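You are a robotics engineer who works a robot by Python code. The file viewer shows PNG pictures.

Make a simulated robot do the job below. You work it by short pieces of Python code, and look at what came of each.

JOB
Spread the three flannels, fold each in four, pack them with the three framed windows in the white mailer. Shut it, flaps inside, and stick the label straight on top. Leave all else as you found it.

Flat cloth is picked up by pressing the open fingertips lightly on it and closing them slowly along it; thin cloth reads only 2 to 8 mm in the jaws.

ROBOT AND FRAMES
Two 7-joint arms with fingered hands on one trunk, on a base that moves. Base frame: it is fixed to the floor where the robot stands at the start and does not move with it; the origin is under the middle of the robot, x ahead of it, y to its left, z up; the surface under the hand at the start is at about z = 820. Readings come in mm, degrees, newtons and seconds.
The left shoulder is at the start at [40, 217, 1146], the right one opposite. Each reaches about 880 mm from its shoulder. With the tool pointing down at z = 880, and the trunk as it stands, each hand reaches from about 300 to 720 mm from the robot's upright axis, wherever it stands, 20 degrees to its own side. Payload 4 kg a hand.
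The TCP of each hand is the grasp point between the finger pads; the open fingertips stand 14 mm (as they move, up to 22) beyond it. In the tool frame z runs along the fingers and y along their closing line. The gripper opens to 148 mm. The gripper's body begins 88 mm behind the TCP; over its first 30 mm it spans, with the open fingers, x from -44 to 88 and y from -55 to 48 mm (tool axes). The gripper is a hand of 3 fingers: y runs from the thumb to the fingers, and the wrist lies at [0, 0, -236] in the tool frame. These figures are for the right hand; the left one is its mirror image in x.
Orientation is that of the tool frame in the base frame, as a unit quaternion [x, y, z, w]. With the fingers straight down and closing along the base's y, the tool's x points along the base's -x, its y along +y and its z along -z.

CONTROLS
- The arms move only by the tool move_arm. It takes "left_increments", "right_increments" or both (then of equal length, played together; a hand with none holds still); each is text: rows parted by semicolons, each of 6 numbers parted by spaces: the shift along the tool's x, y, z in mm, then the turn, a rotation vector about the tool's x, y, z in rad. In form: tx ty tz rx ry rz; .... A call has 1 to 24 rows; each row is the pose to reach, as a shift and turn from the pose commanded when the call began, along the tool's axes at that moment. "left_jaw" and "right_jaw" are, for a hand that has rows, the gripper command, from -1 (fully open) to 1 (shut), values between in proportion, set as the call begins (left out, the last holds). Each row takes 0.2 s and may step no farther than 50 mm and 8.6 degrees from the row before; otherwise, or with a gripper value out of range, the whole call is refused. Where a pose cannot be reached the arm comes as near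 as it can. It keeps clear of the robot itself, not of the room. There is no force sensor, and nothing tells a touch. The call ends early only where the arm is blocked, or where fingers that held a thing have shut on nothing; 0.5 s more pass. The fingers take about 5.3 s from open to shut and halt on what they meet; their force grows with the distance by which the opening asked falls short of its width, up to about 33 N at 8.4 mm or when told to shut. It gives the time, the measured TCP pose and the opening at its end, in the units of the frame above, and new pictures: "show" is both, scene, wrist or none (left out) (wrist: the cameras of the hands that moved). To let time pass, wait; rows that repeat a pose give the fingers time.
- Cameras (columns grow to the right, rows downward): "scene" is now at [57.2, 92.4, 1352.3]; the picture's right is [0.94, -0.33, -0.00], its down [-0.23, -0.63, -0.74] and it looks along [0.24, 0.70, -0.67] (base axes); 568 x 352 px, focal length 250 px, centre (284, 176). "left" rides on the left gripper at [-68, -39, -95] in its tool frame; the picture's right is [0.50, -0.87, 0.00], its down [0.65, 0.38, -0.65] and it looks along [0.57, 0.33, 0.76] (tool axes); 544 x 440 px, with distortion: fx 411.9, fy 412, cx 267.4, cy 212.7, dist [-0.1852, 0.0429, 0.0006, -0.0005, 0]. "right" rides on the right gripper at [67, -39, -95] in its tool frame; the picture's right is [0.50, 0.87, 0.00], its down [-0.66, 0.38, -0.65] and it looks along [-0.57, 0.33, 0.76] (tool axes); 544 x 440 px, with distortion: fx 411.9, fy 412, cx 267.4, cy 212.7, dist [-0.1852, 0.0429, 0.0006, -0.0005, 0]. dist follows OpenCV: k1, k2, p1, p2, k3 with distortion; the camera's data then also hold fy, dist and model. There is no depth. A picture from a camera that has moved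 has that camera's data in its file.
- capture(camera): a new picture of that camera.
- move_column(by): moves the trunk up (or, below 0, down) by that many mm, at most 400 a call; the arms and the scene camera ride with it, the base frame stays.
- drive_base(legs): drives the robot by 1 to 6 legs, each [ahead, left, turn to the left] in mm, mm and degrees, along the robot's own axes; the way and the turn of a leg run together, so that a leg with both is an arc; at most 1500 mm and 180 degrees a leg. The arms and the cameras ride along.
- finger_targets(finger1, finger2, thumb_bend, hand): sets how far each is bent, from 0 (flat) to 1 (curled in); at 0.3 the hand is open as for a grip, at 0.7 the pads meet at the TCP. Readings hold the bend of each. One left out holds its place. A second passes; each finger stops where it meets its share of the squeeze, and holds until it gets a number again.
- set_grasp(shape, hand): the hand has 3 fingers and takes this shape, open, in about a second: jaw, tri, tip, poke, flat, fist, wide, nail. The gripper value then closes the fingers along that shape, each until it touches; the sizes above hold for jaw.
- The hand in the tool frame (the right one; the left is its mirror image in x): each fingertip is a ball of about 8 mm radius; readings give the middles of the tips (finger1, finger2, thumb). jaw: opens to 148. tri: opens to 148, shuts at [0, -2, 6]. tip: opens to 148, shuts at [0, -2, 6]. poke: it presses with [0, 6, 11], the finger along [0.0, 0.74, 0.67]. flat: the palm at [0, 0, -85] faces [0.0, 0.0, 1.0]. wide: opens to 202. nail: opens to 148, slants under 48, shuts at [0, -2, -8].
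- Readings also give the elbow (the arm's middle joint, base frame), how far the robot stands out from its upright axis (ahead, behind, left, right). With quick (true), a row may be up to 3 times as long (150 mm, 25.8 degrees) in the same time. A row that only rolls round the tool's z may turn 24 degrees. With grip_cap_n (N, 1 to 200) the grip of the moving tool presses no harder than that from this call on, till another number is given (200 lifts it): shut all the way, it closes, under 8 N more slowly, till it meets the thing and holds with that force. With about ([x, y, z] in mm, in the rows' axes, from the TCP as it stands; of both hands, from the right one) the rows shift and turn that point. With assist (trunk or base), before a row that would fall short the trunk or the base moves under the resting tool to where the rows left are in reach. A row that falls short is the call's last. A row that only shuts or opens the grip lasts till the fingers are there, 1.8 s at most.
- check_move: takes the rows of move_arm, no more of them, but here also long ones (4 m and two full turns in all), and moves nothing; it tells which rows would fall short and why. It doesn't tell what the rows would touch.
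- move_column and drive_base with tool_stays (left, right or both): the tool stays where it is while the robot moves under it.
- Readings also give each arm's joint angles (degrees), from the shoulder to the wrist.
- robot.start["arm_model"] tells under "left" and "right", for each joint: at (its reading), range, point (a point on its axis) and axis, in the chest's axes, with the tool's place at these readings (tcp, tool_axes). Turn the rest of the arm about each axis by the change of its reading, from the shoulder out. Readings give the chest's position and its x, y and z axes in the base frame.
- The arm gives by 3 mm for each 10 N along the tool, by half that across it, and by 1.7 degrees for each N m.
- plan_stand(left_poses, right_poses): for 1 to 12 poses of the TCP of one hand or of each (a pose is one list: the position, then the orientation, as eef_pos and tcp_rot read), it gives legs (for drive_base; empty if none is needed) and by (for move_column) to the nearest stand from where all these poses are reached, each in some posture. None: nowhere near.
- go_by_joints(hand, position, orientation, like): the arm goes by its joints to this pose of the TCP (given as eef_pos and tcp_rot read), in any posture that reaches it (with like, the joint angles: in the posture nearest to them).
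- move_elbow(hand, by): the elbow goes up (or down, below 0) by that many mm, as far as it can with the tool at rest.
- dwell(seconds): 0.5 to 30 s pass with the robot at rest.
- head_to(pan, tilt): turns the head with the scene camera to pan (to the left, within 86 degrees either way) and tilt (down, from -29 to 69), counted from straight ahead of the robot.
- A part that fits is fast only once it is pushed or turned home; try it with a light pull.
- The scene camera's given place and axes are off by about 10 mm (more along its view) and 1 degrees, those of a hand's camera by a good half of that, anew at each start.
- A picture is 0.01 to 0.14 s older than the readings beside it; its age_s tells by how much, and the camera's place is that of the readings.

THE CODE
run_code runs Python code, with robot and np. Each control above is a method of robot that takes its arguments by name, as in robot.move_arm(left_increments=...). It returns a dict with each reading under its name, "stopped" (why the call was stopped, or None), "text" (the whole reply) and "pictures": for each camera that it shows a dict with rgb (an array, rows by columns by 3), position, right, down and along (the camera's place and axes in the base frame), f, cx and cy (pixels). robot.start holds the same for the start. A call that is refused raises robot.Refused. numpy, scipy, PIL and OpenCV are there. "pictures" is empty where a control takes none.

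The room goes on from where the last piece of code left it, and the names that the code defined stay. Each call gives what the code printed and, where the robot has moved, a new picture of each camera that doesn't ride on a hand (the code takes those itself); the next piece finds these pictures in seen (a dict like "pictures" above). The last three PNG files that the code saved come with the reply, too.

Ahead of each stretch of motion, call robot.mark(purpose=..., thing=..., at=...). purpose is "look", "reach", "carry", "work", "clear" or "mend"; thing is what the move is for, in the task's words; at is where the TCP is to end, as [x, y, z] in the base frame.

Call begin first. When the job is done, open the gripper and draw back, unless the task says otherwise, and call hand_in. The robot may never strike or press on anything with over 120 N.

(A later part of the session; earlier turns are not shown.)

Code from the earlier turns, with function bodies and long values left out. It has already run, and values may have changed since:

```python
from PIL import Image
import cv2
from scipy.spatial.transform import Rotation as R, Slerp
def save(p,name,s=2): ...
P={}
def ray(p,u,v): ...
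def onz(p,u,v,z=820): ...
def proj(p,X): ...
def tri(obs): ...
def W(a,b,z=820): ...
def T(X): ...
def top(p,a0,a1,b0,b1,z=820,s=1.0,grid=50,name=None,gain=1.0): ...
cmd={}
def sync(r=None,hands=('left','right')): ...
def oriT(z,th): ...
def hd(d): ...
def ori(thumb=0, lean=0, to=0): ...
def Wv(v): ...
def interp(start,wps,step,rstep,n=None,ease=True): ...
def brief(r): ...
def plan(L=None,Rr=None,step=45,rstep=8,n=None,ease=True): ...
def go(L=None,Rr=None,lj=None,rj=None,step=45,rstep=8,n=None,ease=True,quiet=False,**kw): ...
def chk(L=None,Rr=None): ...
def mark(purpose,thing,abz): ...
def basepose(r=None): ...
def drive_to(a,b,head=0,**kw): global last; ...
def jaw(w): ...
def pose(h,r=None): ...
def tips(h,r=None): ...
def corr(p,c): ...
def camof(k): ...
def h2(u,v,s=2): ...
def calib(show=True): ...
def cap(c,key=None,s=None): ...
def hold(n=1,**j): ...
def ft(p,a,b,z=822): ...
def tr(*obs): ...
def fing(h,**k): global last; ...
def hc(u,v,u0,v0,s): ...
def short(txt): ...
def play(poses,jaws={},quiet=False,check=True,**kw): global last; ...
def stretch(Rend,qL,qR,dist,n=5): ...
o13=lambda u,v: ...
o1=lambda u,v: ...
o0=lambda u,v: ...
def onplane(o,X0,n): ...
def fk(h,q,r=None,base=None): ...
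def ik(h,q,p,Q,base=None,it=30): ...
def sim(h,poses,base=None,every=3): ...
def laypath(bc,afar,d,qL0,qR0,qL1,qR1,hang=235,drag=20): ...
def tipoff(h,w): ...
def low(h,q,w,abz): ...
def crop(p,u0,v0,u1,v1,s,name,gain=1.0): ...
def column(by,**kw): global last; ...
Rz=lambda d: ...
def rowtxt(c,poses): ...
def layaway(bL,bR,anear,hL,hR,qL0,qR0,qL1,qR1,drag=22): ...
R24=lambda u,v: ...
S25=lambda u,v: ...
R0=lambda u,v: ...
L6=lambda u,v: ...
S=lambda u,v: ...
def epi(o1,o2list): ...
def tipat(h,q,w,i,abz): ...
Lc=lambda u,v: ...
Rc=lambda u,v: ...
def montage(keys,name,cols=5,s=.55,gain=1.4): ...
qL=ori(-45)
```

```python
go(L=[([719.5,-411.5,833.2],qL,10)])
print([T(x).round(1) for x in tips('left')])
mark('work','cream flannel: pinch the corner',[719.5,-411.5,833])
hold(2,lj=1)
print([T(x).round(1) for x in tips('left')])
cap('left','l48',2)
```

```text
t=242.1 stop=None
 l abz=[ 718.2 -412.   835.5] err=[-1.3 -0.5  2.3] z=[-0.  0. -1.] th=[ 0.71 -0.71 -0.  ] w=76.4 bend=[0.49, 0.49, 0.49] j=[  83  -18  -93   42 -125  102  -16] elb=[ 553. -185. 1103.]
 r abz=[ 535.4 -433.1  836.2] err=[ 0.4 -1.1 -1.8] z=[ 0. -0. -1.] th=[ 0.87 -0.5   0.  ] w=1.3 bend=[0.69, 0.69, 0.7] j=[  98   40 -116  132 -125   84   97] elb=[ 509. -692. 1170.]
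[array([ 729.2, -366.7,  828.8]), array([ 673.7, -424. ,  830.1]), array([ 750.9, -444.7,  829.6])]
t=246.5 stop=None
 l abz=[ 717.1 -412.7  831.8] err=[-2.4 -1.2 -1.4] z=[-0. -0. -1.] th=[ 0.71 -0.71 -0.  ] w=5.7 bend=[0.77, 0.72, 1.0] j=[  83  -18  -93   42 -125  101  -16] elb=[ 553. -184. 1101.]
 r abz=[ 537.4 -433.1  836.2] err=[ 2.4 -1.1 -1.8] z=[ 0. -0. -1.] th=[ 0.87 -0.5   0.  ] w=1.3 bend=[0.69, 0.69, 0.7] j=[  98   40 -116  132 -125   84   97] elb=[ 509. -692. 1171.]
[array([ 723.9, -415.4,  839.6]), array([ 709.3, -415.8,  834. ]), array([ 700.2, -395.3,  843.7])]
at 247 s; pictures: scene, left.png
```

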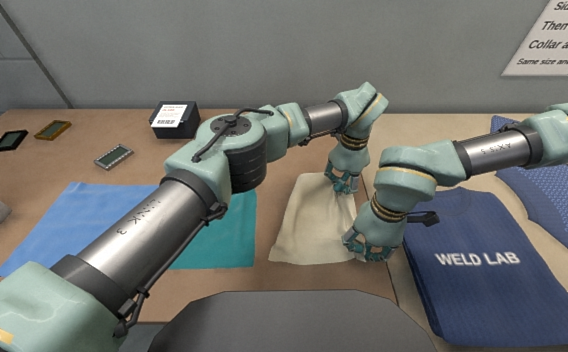

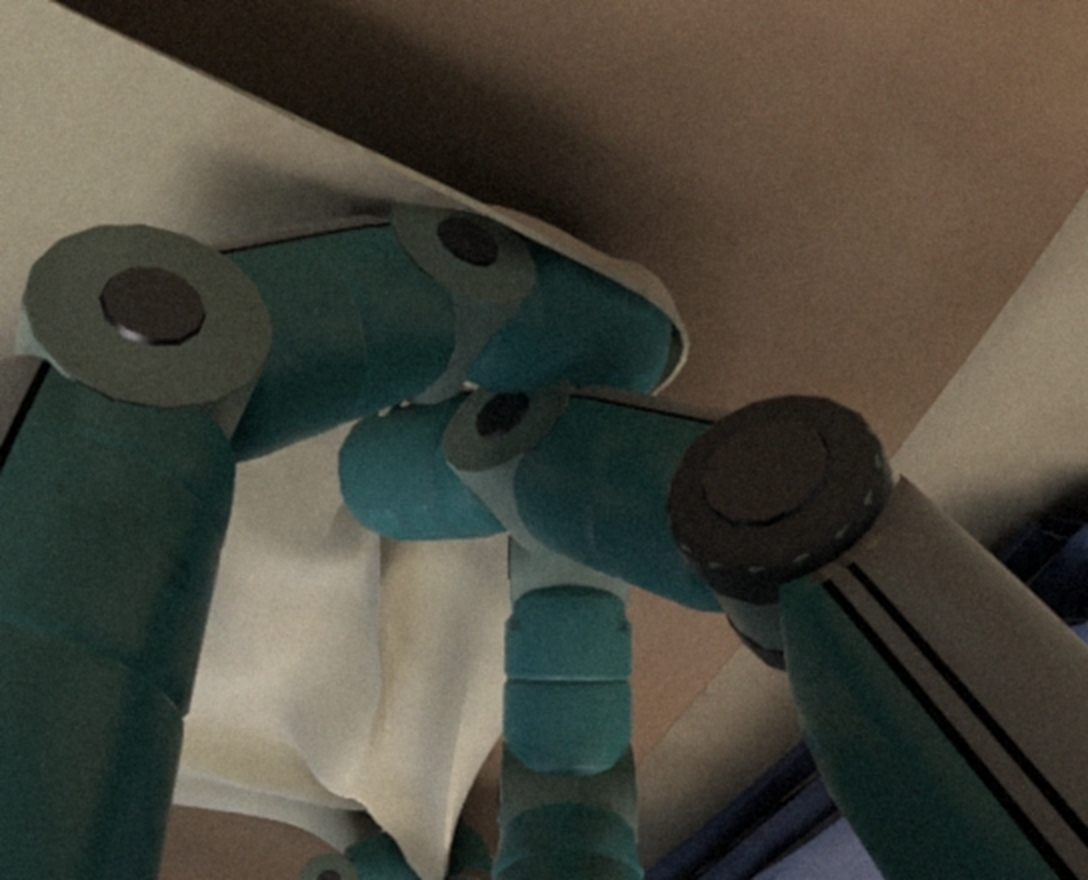

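```python
qLh=ori(-45,10,-90); qRh=ori(-30,20,70)
Lp=[([714,-410,860],None,14),([712,-385,960],None,35),([712,-320,1055],qLh,40),([712,-205,1075],qLh,35)]
Rp=[([537,-430,862],None,14),([536,-392,960],None,35),([536,-320,1055],qRh,40),([536,-205,1075],qRh,35)]
pp=plan(Lp,Rp)
sim('left',pp['left']);sim('right',pp['right'])
print([round(float(np.linalg.norm(a[0]-b[0]))) for a,b in zip(pp['left'],pp['right'])])
```

```text
l 0 [ 718. -411.  840.] q [  84  -17  -93   42 -125  102  -16] e0 elb [ 555. -186. 1104.] wr [ 718. -411. 1075.]
l 3 [ 713. -399.  904.] q [  90  -13  -92   51 -123  108  -15] e0 elb [ 567. -161. 1145.] wr [ 713. -399. 1139.]
l 6 [ 712. -360.  997.] q [  99   -4  -87   63 -119  113  -15] e0 elb [ 577. -102. 1200.] wr [ 712. -344. 1232.]
l 9 [ 712. -285. 1061.] q [ 102   11  -82   74 -115  115  -17] e0 elb [ 574.  -11. 1226.] wr [ 712. -244. 1293.]
l 12 [ 712. -205. 1075.] q [ 104   22  -82   80 -114  117  -22] e0 elb [ 559.   57. 1233.] wr [ 712. -164. 1307.]
r 0 [ 536. -431.  844.] q [  98   40 -115  131 -123   85   97] e0 elb [ 512. -694. 1173.] wr [ 535. -431. 1080.]
r 3 [ 537. -411.  911.] q [ 106   37 -109  132 -113   89   95] e0 elb [ 513. -681. 1216.] wr [ 536. -411. 1146.]
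r 6 [ 536. -362. 1000.] q [ 112   36  -97  131 -102   90   96] e0 elb [ 506. -672. 1257.] wr [ 524. -394. 1233.]
r 9 [ 536. -284. 1061.] q [114  30 -88 128 -99  85 105] e0 elb [ 518. -639. 1276.] wr [ 508. -360. 1283.]
r 12 [ 536. -205. 1075.] q [ 115   17  -87  119 -100   84  110] e0 elb [ 541. -558. 1294.] wr [ 508. -281. 1296.]
[184, 180, 178, 177, 177, 176, 176, 176, 176, 176, 176, 176, 176]
at 247 s; pictures: none, as the robot has not moved
```

```python
mark('carry','cream flannel: lift by its edge to spread it',[712,-205,1075])
play(pp)
cap('left','l49',2);cap('right','r52',2);cap('scene','s48',2)
```

```text
t=249.8 stop=None
 l abz=[ 710.8 -203.9 1073.9] err=[-1.2  1.1 -1.1] z=[-0.   -0.17 -0.98] th=[ 0.71 -0.7   0.12] w=0.0 bend=[0.76, 0.73, 1.0] j=[ 104   21  -82   82 -113  118  -21] elb=[ 557.   62. 1234.]
 r abz=[ 537.3 -204.6 1073.3] err=[ 1.3  0.4 -1.7] z=[ 0.12  0.32 -0.94] th=[ 0.87 -0.49 -0.06] w=1.3 bend=[0.69, 0.69, 0.7] j=[ 115   17  -86  120 -100   84  110] elb=[ 538. -557. 1296.]
at 252 s; pictures: scene, left.png, right.png, scene.png
```

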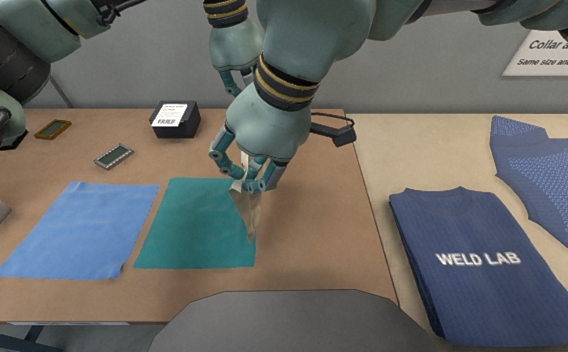

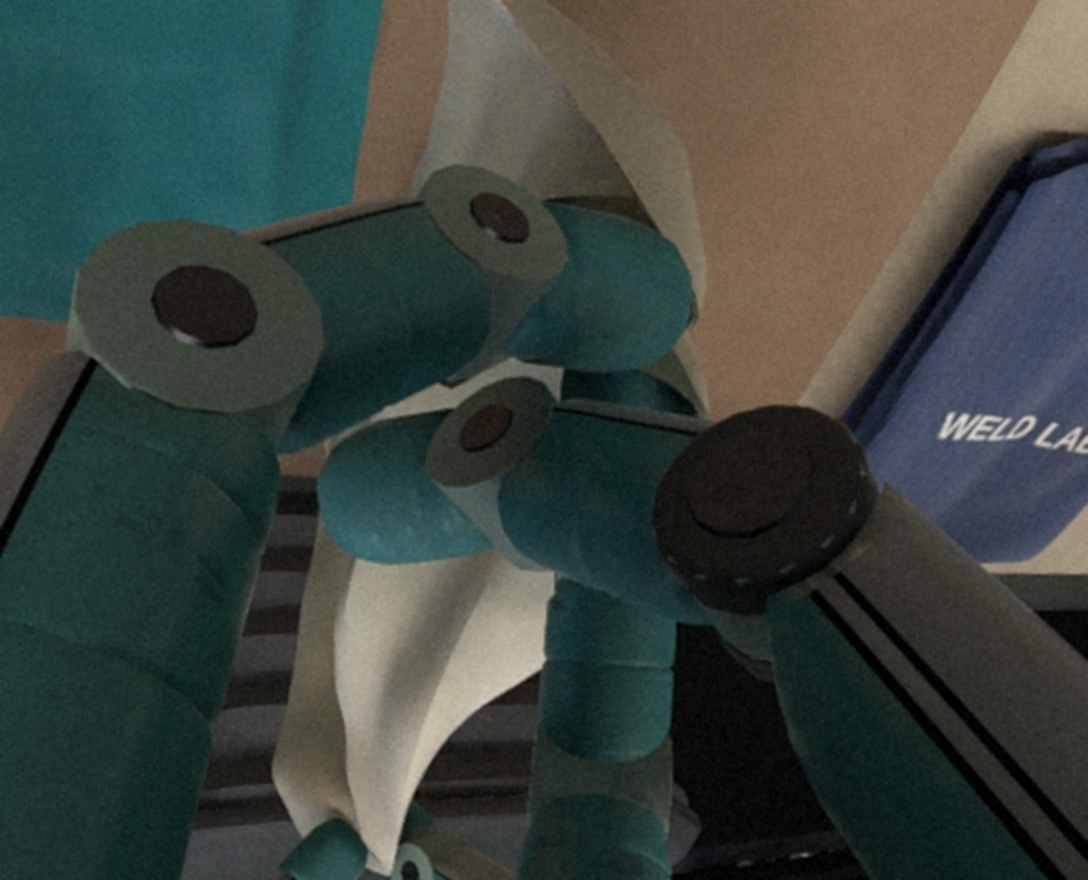

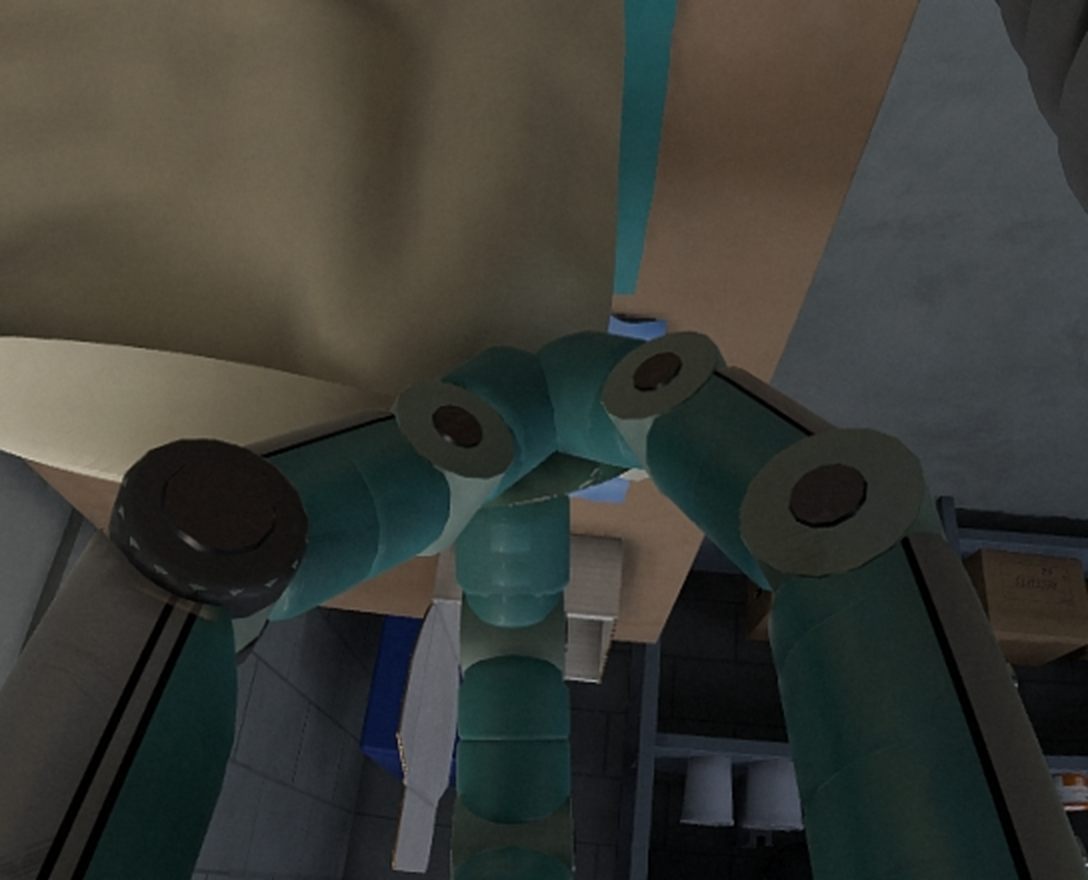

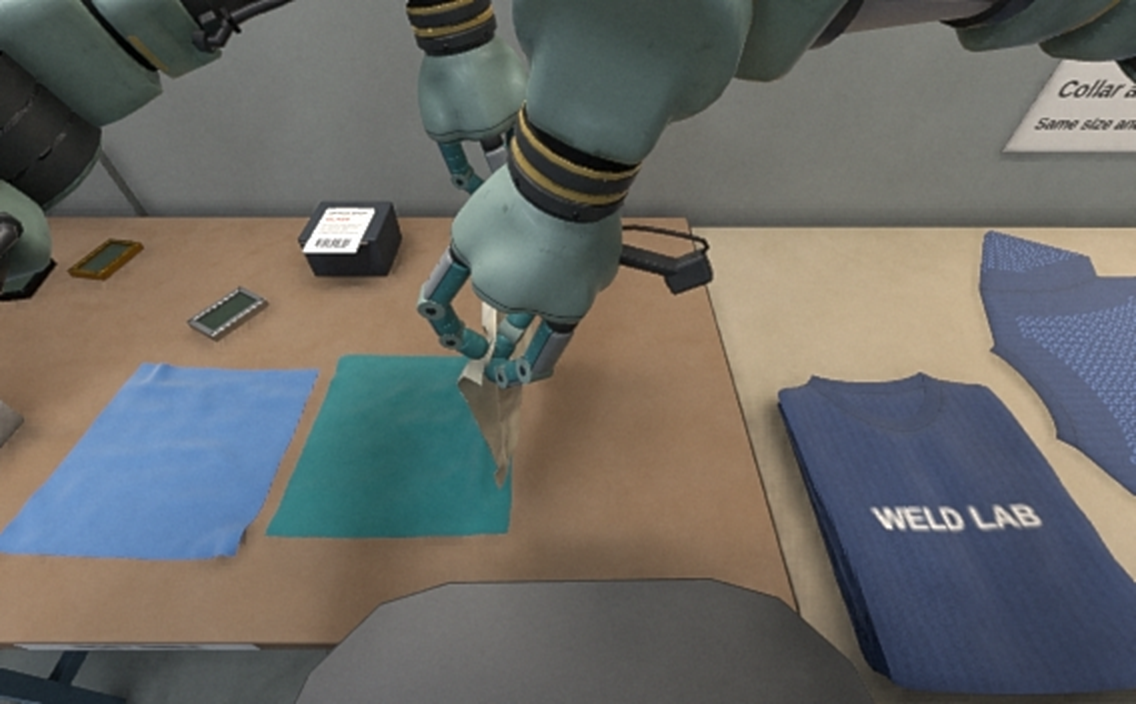

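```python
crop(P['s48'],215,140,285,255,8,'c1.png',1.1)
crop(P['l49'],180,0,380,180,5,'c2.png',1.6)
o,d=ray(P['s48'],*h2(502,488))
for z in (830,840,850,860,870): 
    X=o+d*(z-o[2])/d[2]; print(z,T(X).round(),(proj(P['r52'],X)*2).round(),(proj(P['l49'],X)*2).round())
for uv in ((450,10),(500,0),(685,150),(705,290)):
    print(uv,[T(onz(P['l49'],*h2(*uv),z)).round().tolist() for z in (850,950,1000,1050)])
```

```text
830 [ 554. -185.  830.] [ 551. -145.] [325. 279.]
840 [ 549. -186.  840.] [ 563. -137.] [326. 301.]
850 [ 544. -188.  850.] [ 575. -129.] [327. 323.]
860 [ 539. -189.  860.] [ 589. -120.] [328. 346.]
870 [ 534. -190.  870.] [ 603. -110.] [330. 369.]
(450, 10) [[690.0, -213.0, 850.0], [716.0, -199.0, 950.0], [729.0, -192.0, 1000.0], [742.0, -185.0, 1050.0]]
(500, 0) [[697.0, -230.0, 850.0], [721.0, -211.0, 950.0], [733.0, -201.0, 1000.0], [744.0, -191.0, 1050.0]]
(685, 150) [[655.0, -322.0, 850.0], [692.0, -272.0, 950.0], [711.0, -248.0, 1000.0], [730.0, -223.0, 1050.0]]
(705, 290) [[589.0, -359.0, 850.0], [648.0, -298.0, 950.0], [677.0, -267.0, 1000.0], [707.0, -236.0, 1050.0]]
at 252 s; pictures: c1.png, c2.png
```

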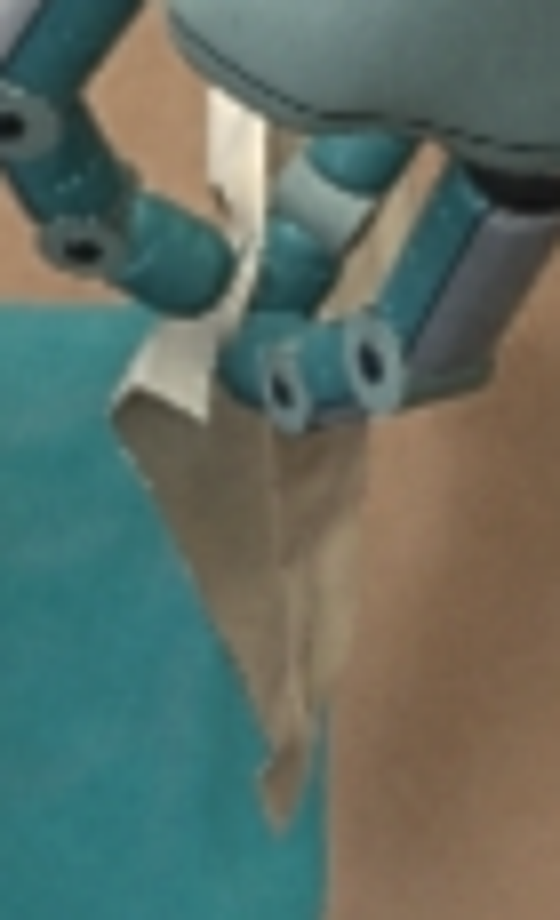

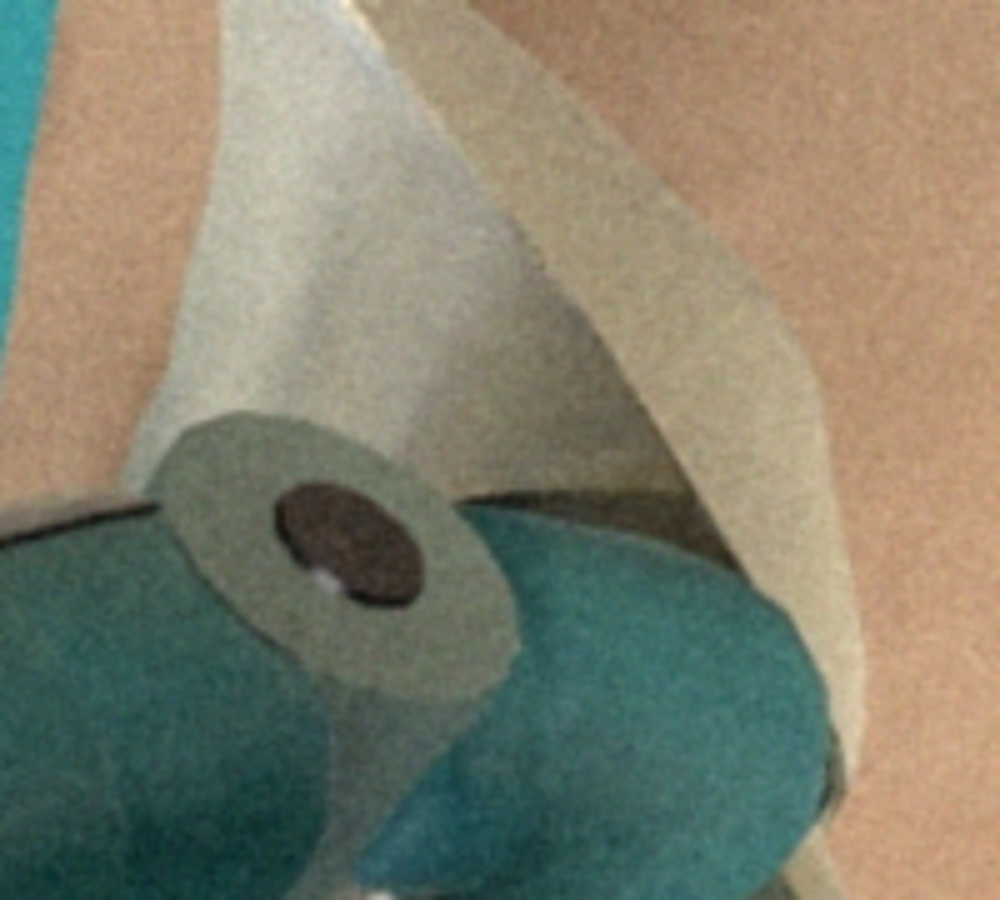

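```python
sL=Slerp([0,1],R.concatenate([cmd['left'][1],ori(-45)])); sR=Slerp([0,1],R.concatenate([cmd['right'][1],ori(-30)]))
prof=[(-214,1035,0,25),(-228,1005,.1,20),(-283,965,.35,28),(-335,917,.6,28),(-385,868,.9,25),(-412,844,1,14)]
Lp=[([712,b,z],sL(s),v) for b,z,s,v in prof]; Rp=[([536,b,z],sR(s),v) for b,z,s,v in prof]
mark('work','cream flannel: lay it flat',[712,-412,844])
go(Lp,Rp)
cap('left','l50',2);cap('right','r53',2);cap('scene','s49',2)
```

```text
t=255.7 stop=None
 l abz=[ 711.1 -412.3  843.1] err=[-0.9 -0.3 -0.9] z=[-0. -0. -1.] th=[ 0.71 -0.71  0.  ] w=0.0 bend=[0.76, 0.73, 0.99] j=[  84  -16  -93   47 -125  103  -13] elb=[ 557. -175. 1107.]
 r abz=[ 537.7 -412.7  842.6] err=[ 1.7 -0.7 -1.4] z=[ 0.    0.01 -1.  ] th=[ 0.86 -0.5  -0.  ] w=1.3 bend=[0.69, 0.69, 0.7] j=[ 100   36 -117  132 -122   81  102] elb=[ 521. -672. 1185.]
at 256 s; pictures: scene, left.png, right.png, scene.png
```

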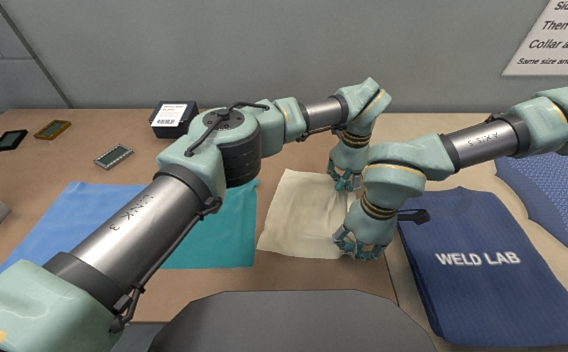

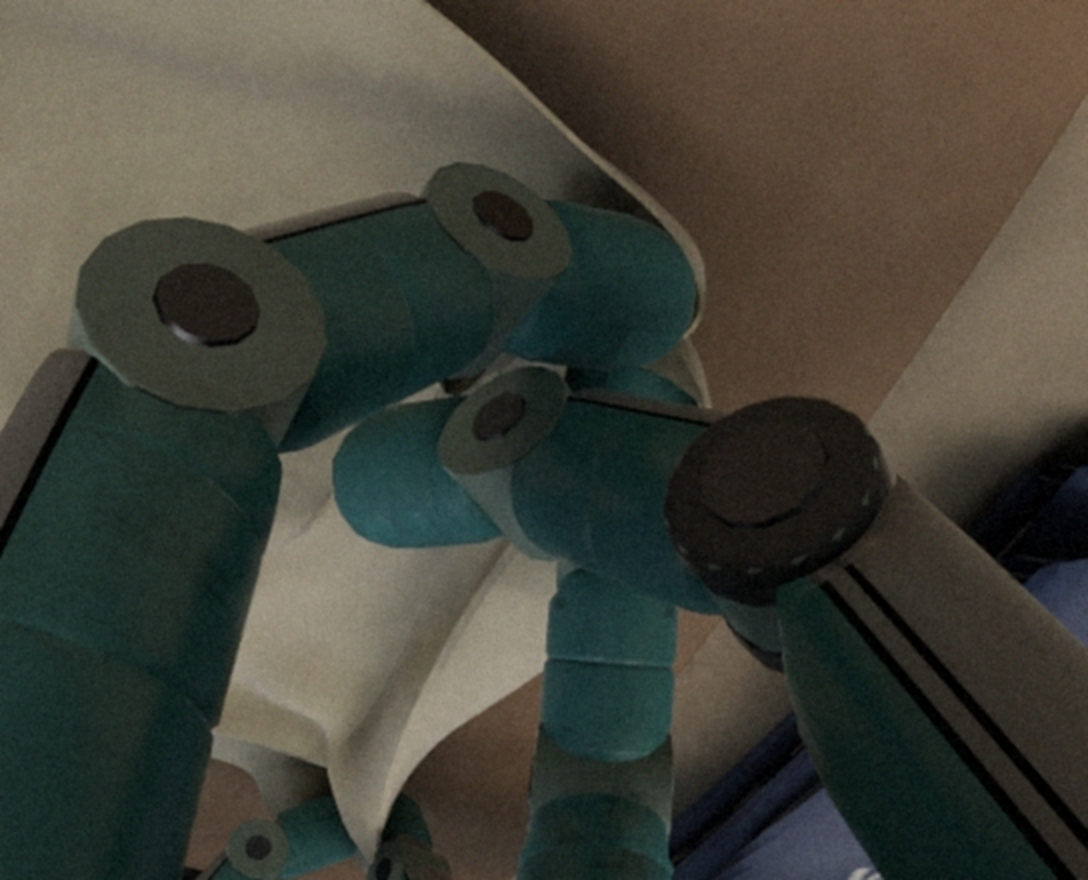

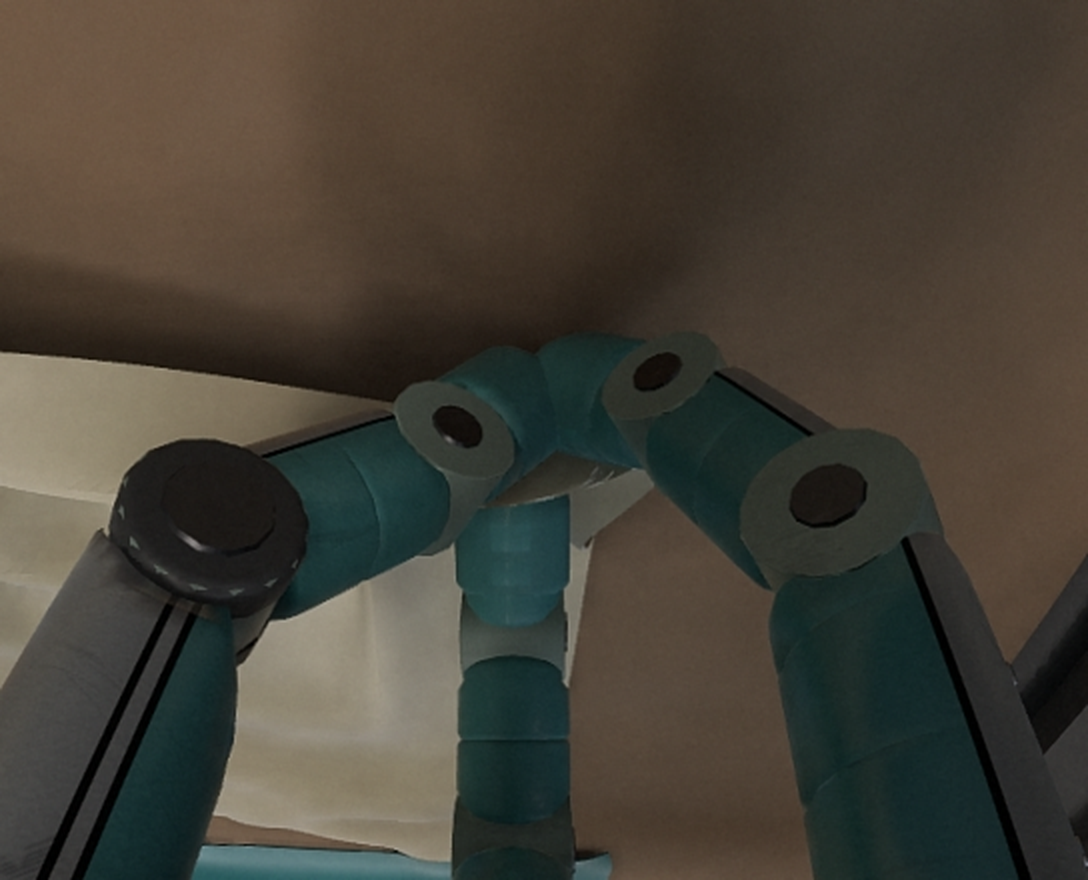

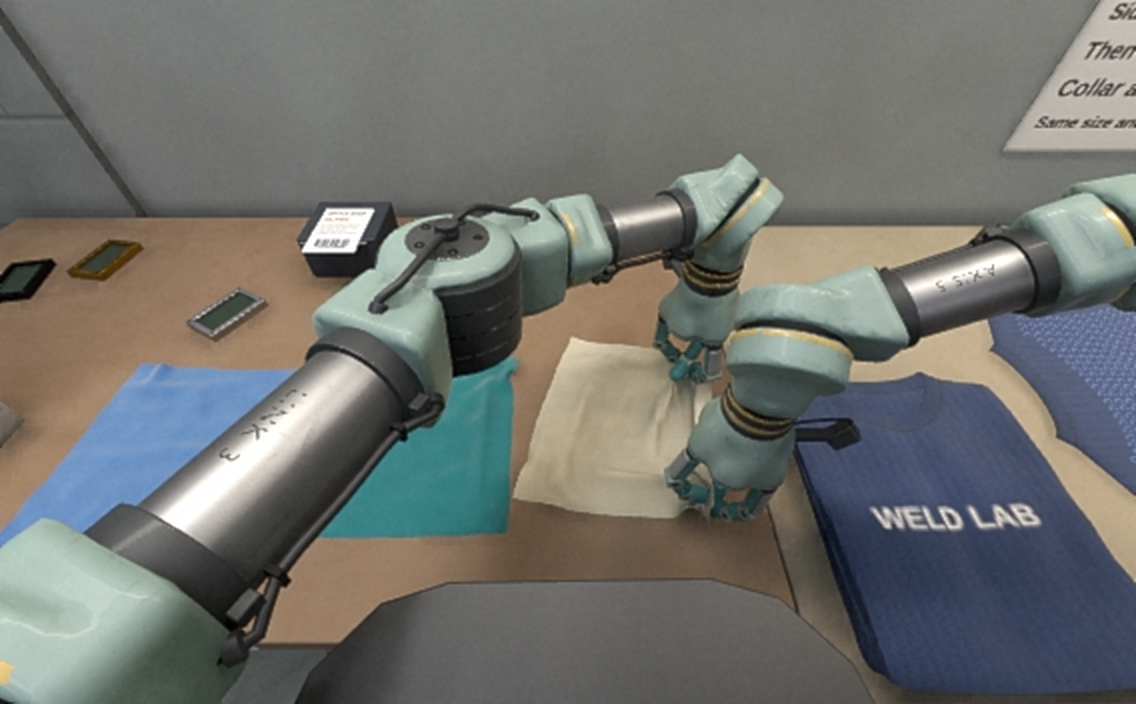

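```python
top(P['s49'],450,850,-500,-150,z=822,s=2.5,grid=50,name='c1.png');
```

```text
at 256 s; pictures: c1.png
```

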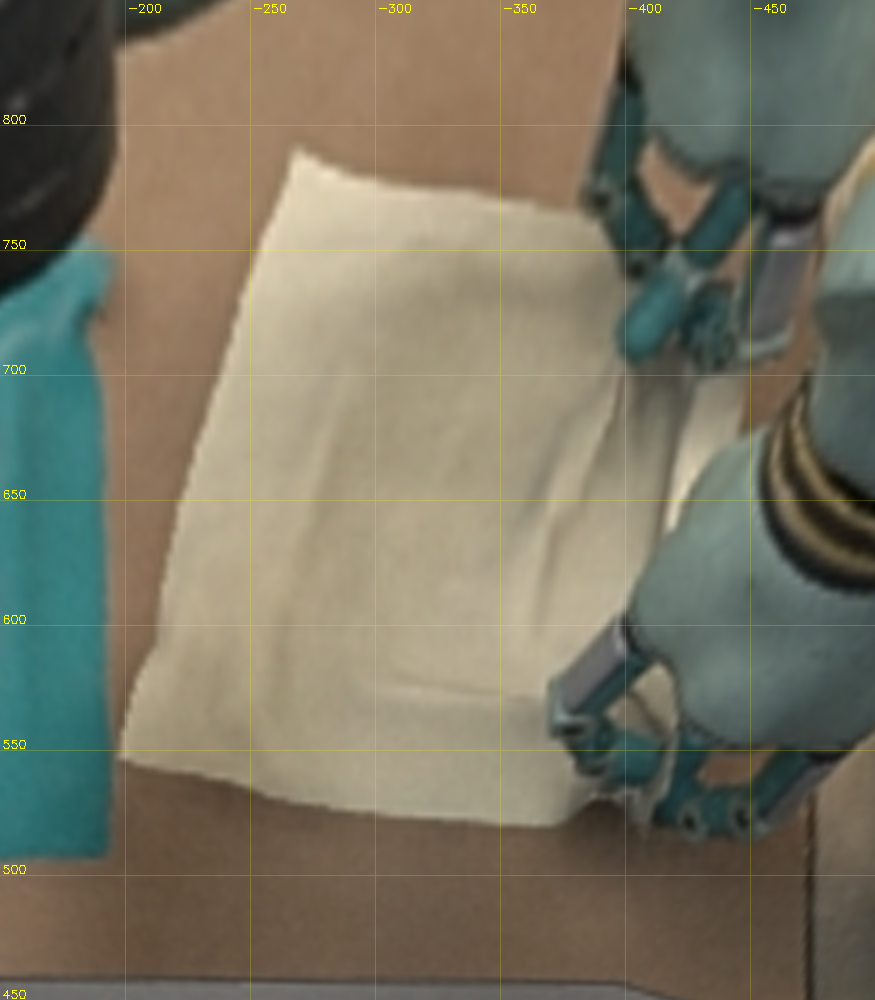

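```python
mark('clear','cream flannel',[722,-395,900])
hold(1,lj=jaw(45),quiet=True)
go(L=[([714,-411,862],None,12),([725,-385,905],ori(-35),25)],Rr=[([512,-432,841],None,10)],n=5)
hold(1,rj=jaw(40),quiet=True)
go(Rr=[([510,-436,862],None,12),([530,-440,905],None,25)])
cap('left','l51',2);cap('right','r54',2);cap('scene','s50')
top(P['s50'],450,850,-500,-150,z=822,s=2.5,grid=50,name='c1.png');
```

```text
t=259.8 stop=None
 l abz=[ 724.2 -385.7  904.4] err=[-0.8 -0.7 -0.6] z=[ 0.  0. -1.] th=[ 0.82 -0.57 -0.  ] w=45.0 bend=[0.58, 0.58, 0.58] j=[  91  -12  -91   51 -123  108   -6] elb=[ 568. -148. 1146.]
 r abz=[ 513.  -433.2  839.1] err=[ 1.  -1.2 -1.9] z=[ 0. -0. -1.] th=[ 0.86 -0.5   0.  ] w=1.3 bend=[0.69, 0.69, 0.7] j=[ 100   40 -119  137 -125   82  104] elb=[ 509. -690. 1182.]
t=262.9 stop=None
 l abz=[ 724.3 -385.8  904.3] err=[-0.7 -0.8 -0.7] z=[-0.  0. -1.] th=[ 0.82 -0.58 -0.  ] w=45.0 bend=[0.58, 0.58, 0.58] j=[  91  -12  -91   51 -123  108   -6] elb=[ 568. -149. 1146.]
 r abz=[ 531.3 -440.2  902.6] err=[ 1.3 -0.2 -2.4] z=[ 0. -0. -1.] th=[ 0.87 -0.5   0.  ] w=41.9 bend=[0.59, 0.59, 0.58] j=[ 110   42 -115  135 -113   85   95] elb=[ 490. -702. 1228.]
at 263 s; pictures: scene, left.png, right.png, c1.png
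```

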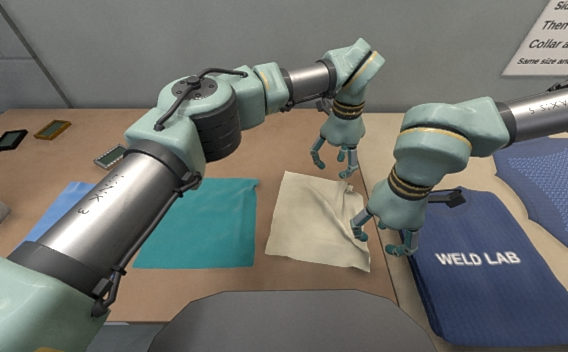

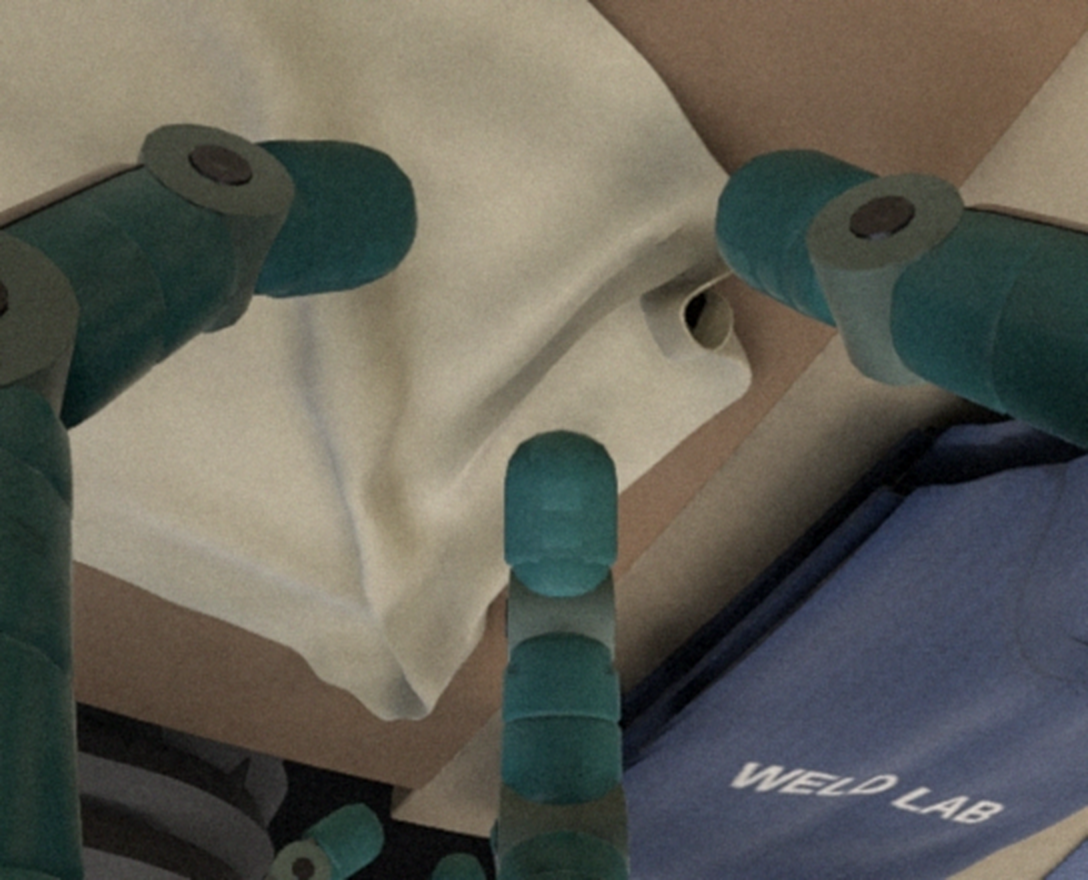

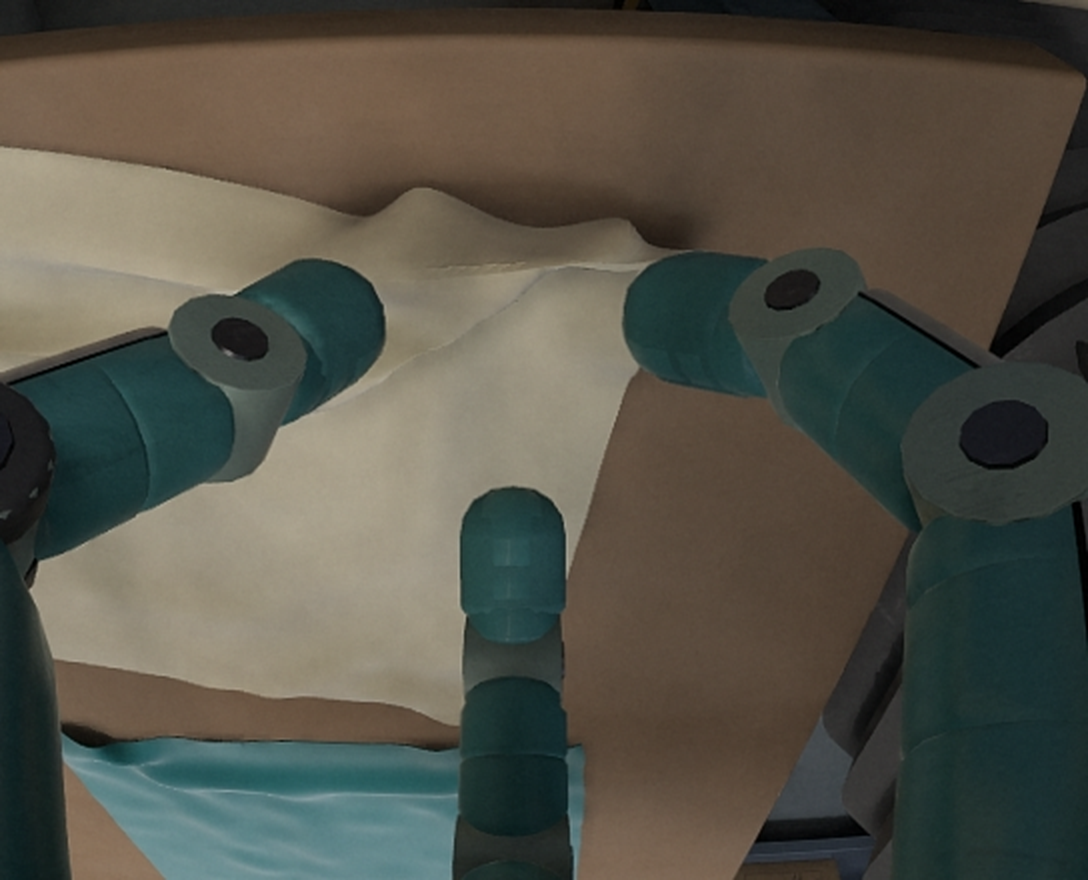

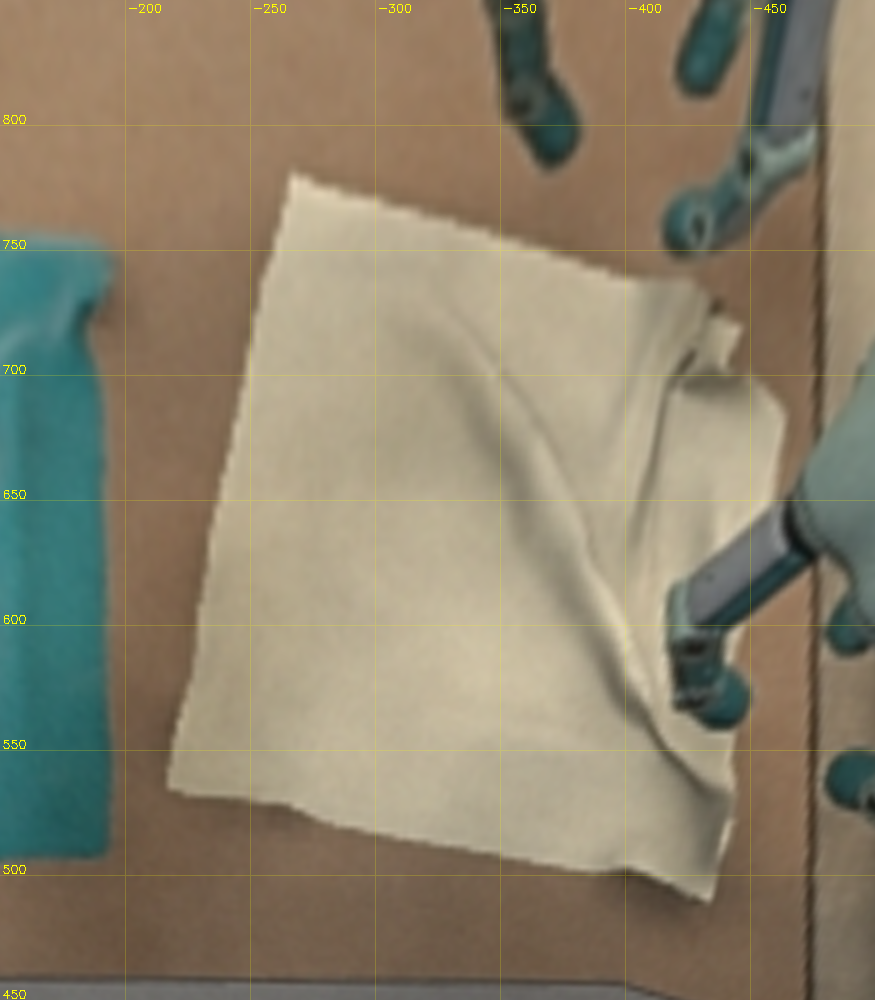

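```python
top(P['l51'],640,780,-490,-370,z=824,s=6,grid=10,name='c1.png',gain=1.3);
Lp=[([757,-290,870],ori(-20),35),([757,-284,833.5],ori(-20),14)]
Rp=[([640,-445,890],ori(-15),35),([670,-445,862],ori(-10),25),([670,-445,835],ori(-10),14)]
pp=plan(Lp,Rp)
print([round(float(np.linalg.norm(a[0]-b[0]))) for a,b in zip(pp['left'],pp['right'])])
sim('left',pp['left']);sim('right',pp['right'])
```

```text
[195, 184, 181, 186, 184, 181, 182, 183]
l 0 [ 729. -372.  900.] q [  90  -10  -91   52 -124  108   -5] e0 elb [ 573. -141. 1142.] wr [ 729. -372. 1136.]
l 3 [ 755. -296.  872.] q [  87    0  -91   58 -126  106    4] e0 elb [ 583.  -76. 1122.] wr [ 755. -296. 1108.]
l 6 [ 757. -285.  839.] q [  83    2  -91   58 -127  103    5] e0 elb [ 582.  -69. 1100.] wr [ 757. -285. 1075.]
l 7 [ 757. -284.  834.] q [  83    2  -91   58 -127  102    5] e0 elb [ 581.  -68. 1097.] wr [ 757. -284. 1069.]
r 0 [ 547. -441.  903.] q [ 110   41 -116  131 -111   85   89] e0 elb [ 495. -701. 1226.] wr [ 547. -441. 1138.]
r 3 [ 644. -445.  887.] q [ 107   36 -118  109 -106   82   59] e0 elb [ 516. -675. 1219.] wr [ 644. -445. 1122.]
r 6 [ 670. -445.  842.] q [ 101   33 -120  101 -106   77   52] e0 elb [ 531. -660. 1190.] wr [ 670. -445. 1077.]
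r 7 [ 670. -445.  835.] q [ 101   33 -120  101 -107   77   52] e0 elb [ 532. -659. 1185.] wr [ 670. -445. 1071.]
at 263 s; pictures: c1.png
```

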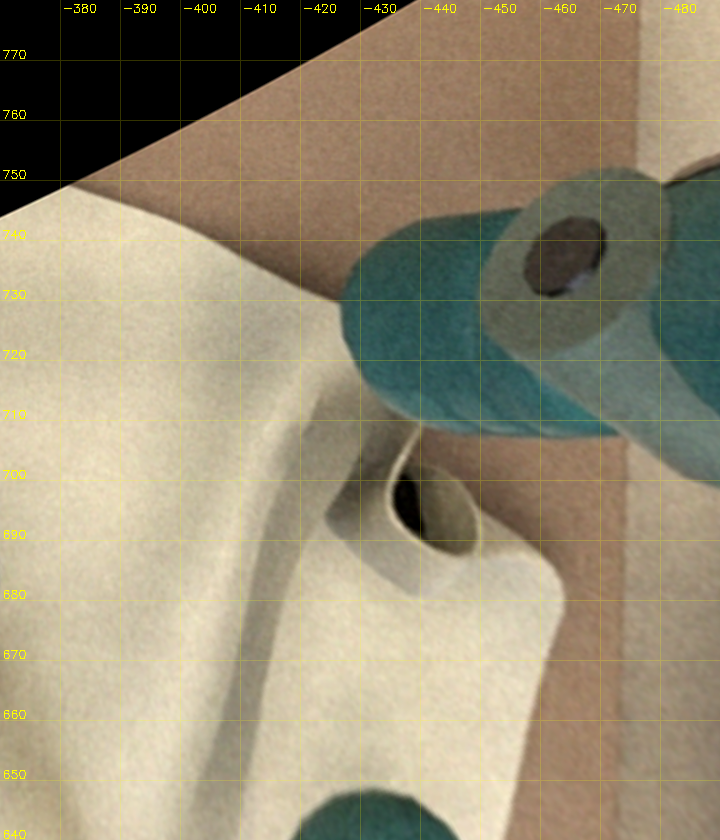

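```python
Lp=[([757,-290,870],ori(-20),35),([757,-284,833.5],ori(-20),14)]
Rp=[([640,-445,890],ori(-15),35),([664,-443,862],ori(-10),25),([664,-443,835],ori(-10),14)]
mark('reach','cream flannel, far corners',[757,-284,833.5])
go(Lp,Rp,lj=jaw(14),rj=jaw(14))
mark('work','cream flannel: smooth it flat',[756,-232,833.5])
go([([756,-232,833.5],ori(-7),9)],[([721,-450,835],ori(-4),9)])
mark('clear','cream flannel',[745,-215,900])
go([([756,-232,850],None,14),([745,-215,900],None,30)],[([721,-450,851],None,14),([700,-450,900],None,30)],lj=jaw(50),rj=jaw(50)) if False else None
go([([756,-232,850],None,14),([745,-215,900],None,30)],[([721,-450,851],None,14),([700,-450,900],None,30)])
cap('left','l52');cap('right','r55',2);cap('scene','s51')
top(P['s51'],450,850,-500,-150,z=822,s=2.5,grid=50,name='c1.png');
```

```text
t=265.0 stop=None
 l abz=[ 756.2 -284.5  835.3] err=[-0.8 -0.5  1.8] z=[ 0.  0. -1.] th=[ 0.94 -0.35  0.  ] w=15.1 bend=[0.67, 0.66, 0.66] j=[  82    2  -90   59 -130  104    5] elb=[ 581.  -65. 1096.]
 r abz=[ 665. -443.  835.] err=[ 1. -0.  0.] z=[ 0. -0. -1.] th=[ 0.99 -0.17  0.  ] w=15.3 bend=[0.67, 0.66, 0.66] j=[ 100   34 -119  103 -109   77   54] elb=[ 529. -661. 1187.]
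t=267.2 stop=None
 l abz=[ 754.7 -233.9  835.3] err=[-1.3 -1.9  1.8] z=[ 0. -0. -1.] th=[ 0.99 -0.12  0.  ] w=16.1 bend=[0.67, 0.66, 0.65] j=[  81   10  -88   68 -131  105   18] elb=[ 579.  -11. 1091.]
 r abz=[ 720.3 -449.8  835.3] err=[-0.7  0.2  0.3] z=[-0.  0. -1.] th=[ 1.   -0.07 -0.  ] w=12.5 bend=[0.66, 0.66, 0.67] j=[  99   30 -119   88 -103   78   35] elb=[ 541. -638. 1181.]
t=268.9 stop=None
 l abz=[ 744.1 -215.   899.4] err=[-0.9 -0.  -0.6] z=[-0. -0. -1.] th=[ 0.99 -0.12 -0.  ] w=13.8 bend=[0.66, 0.67, 0.66] j=[  88   14  -88   76 -128  111   19] elb=[ 580.   17. 1133.]
 r abz=[ 700.8 -450.3  897.7] err=[ 0.8 -0.3 -2.3] z=[-0.  0. -1.] th=[ 1.   -0.07 -0.  ] w=14.3 bend=[0.66, 0.66, 0.66] j=[ 108   33 -119   96 -100   83   37] elb=[ 525. -652. 1226.]
at 269 s; pictures: scene, right.png, c1.png
```

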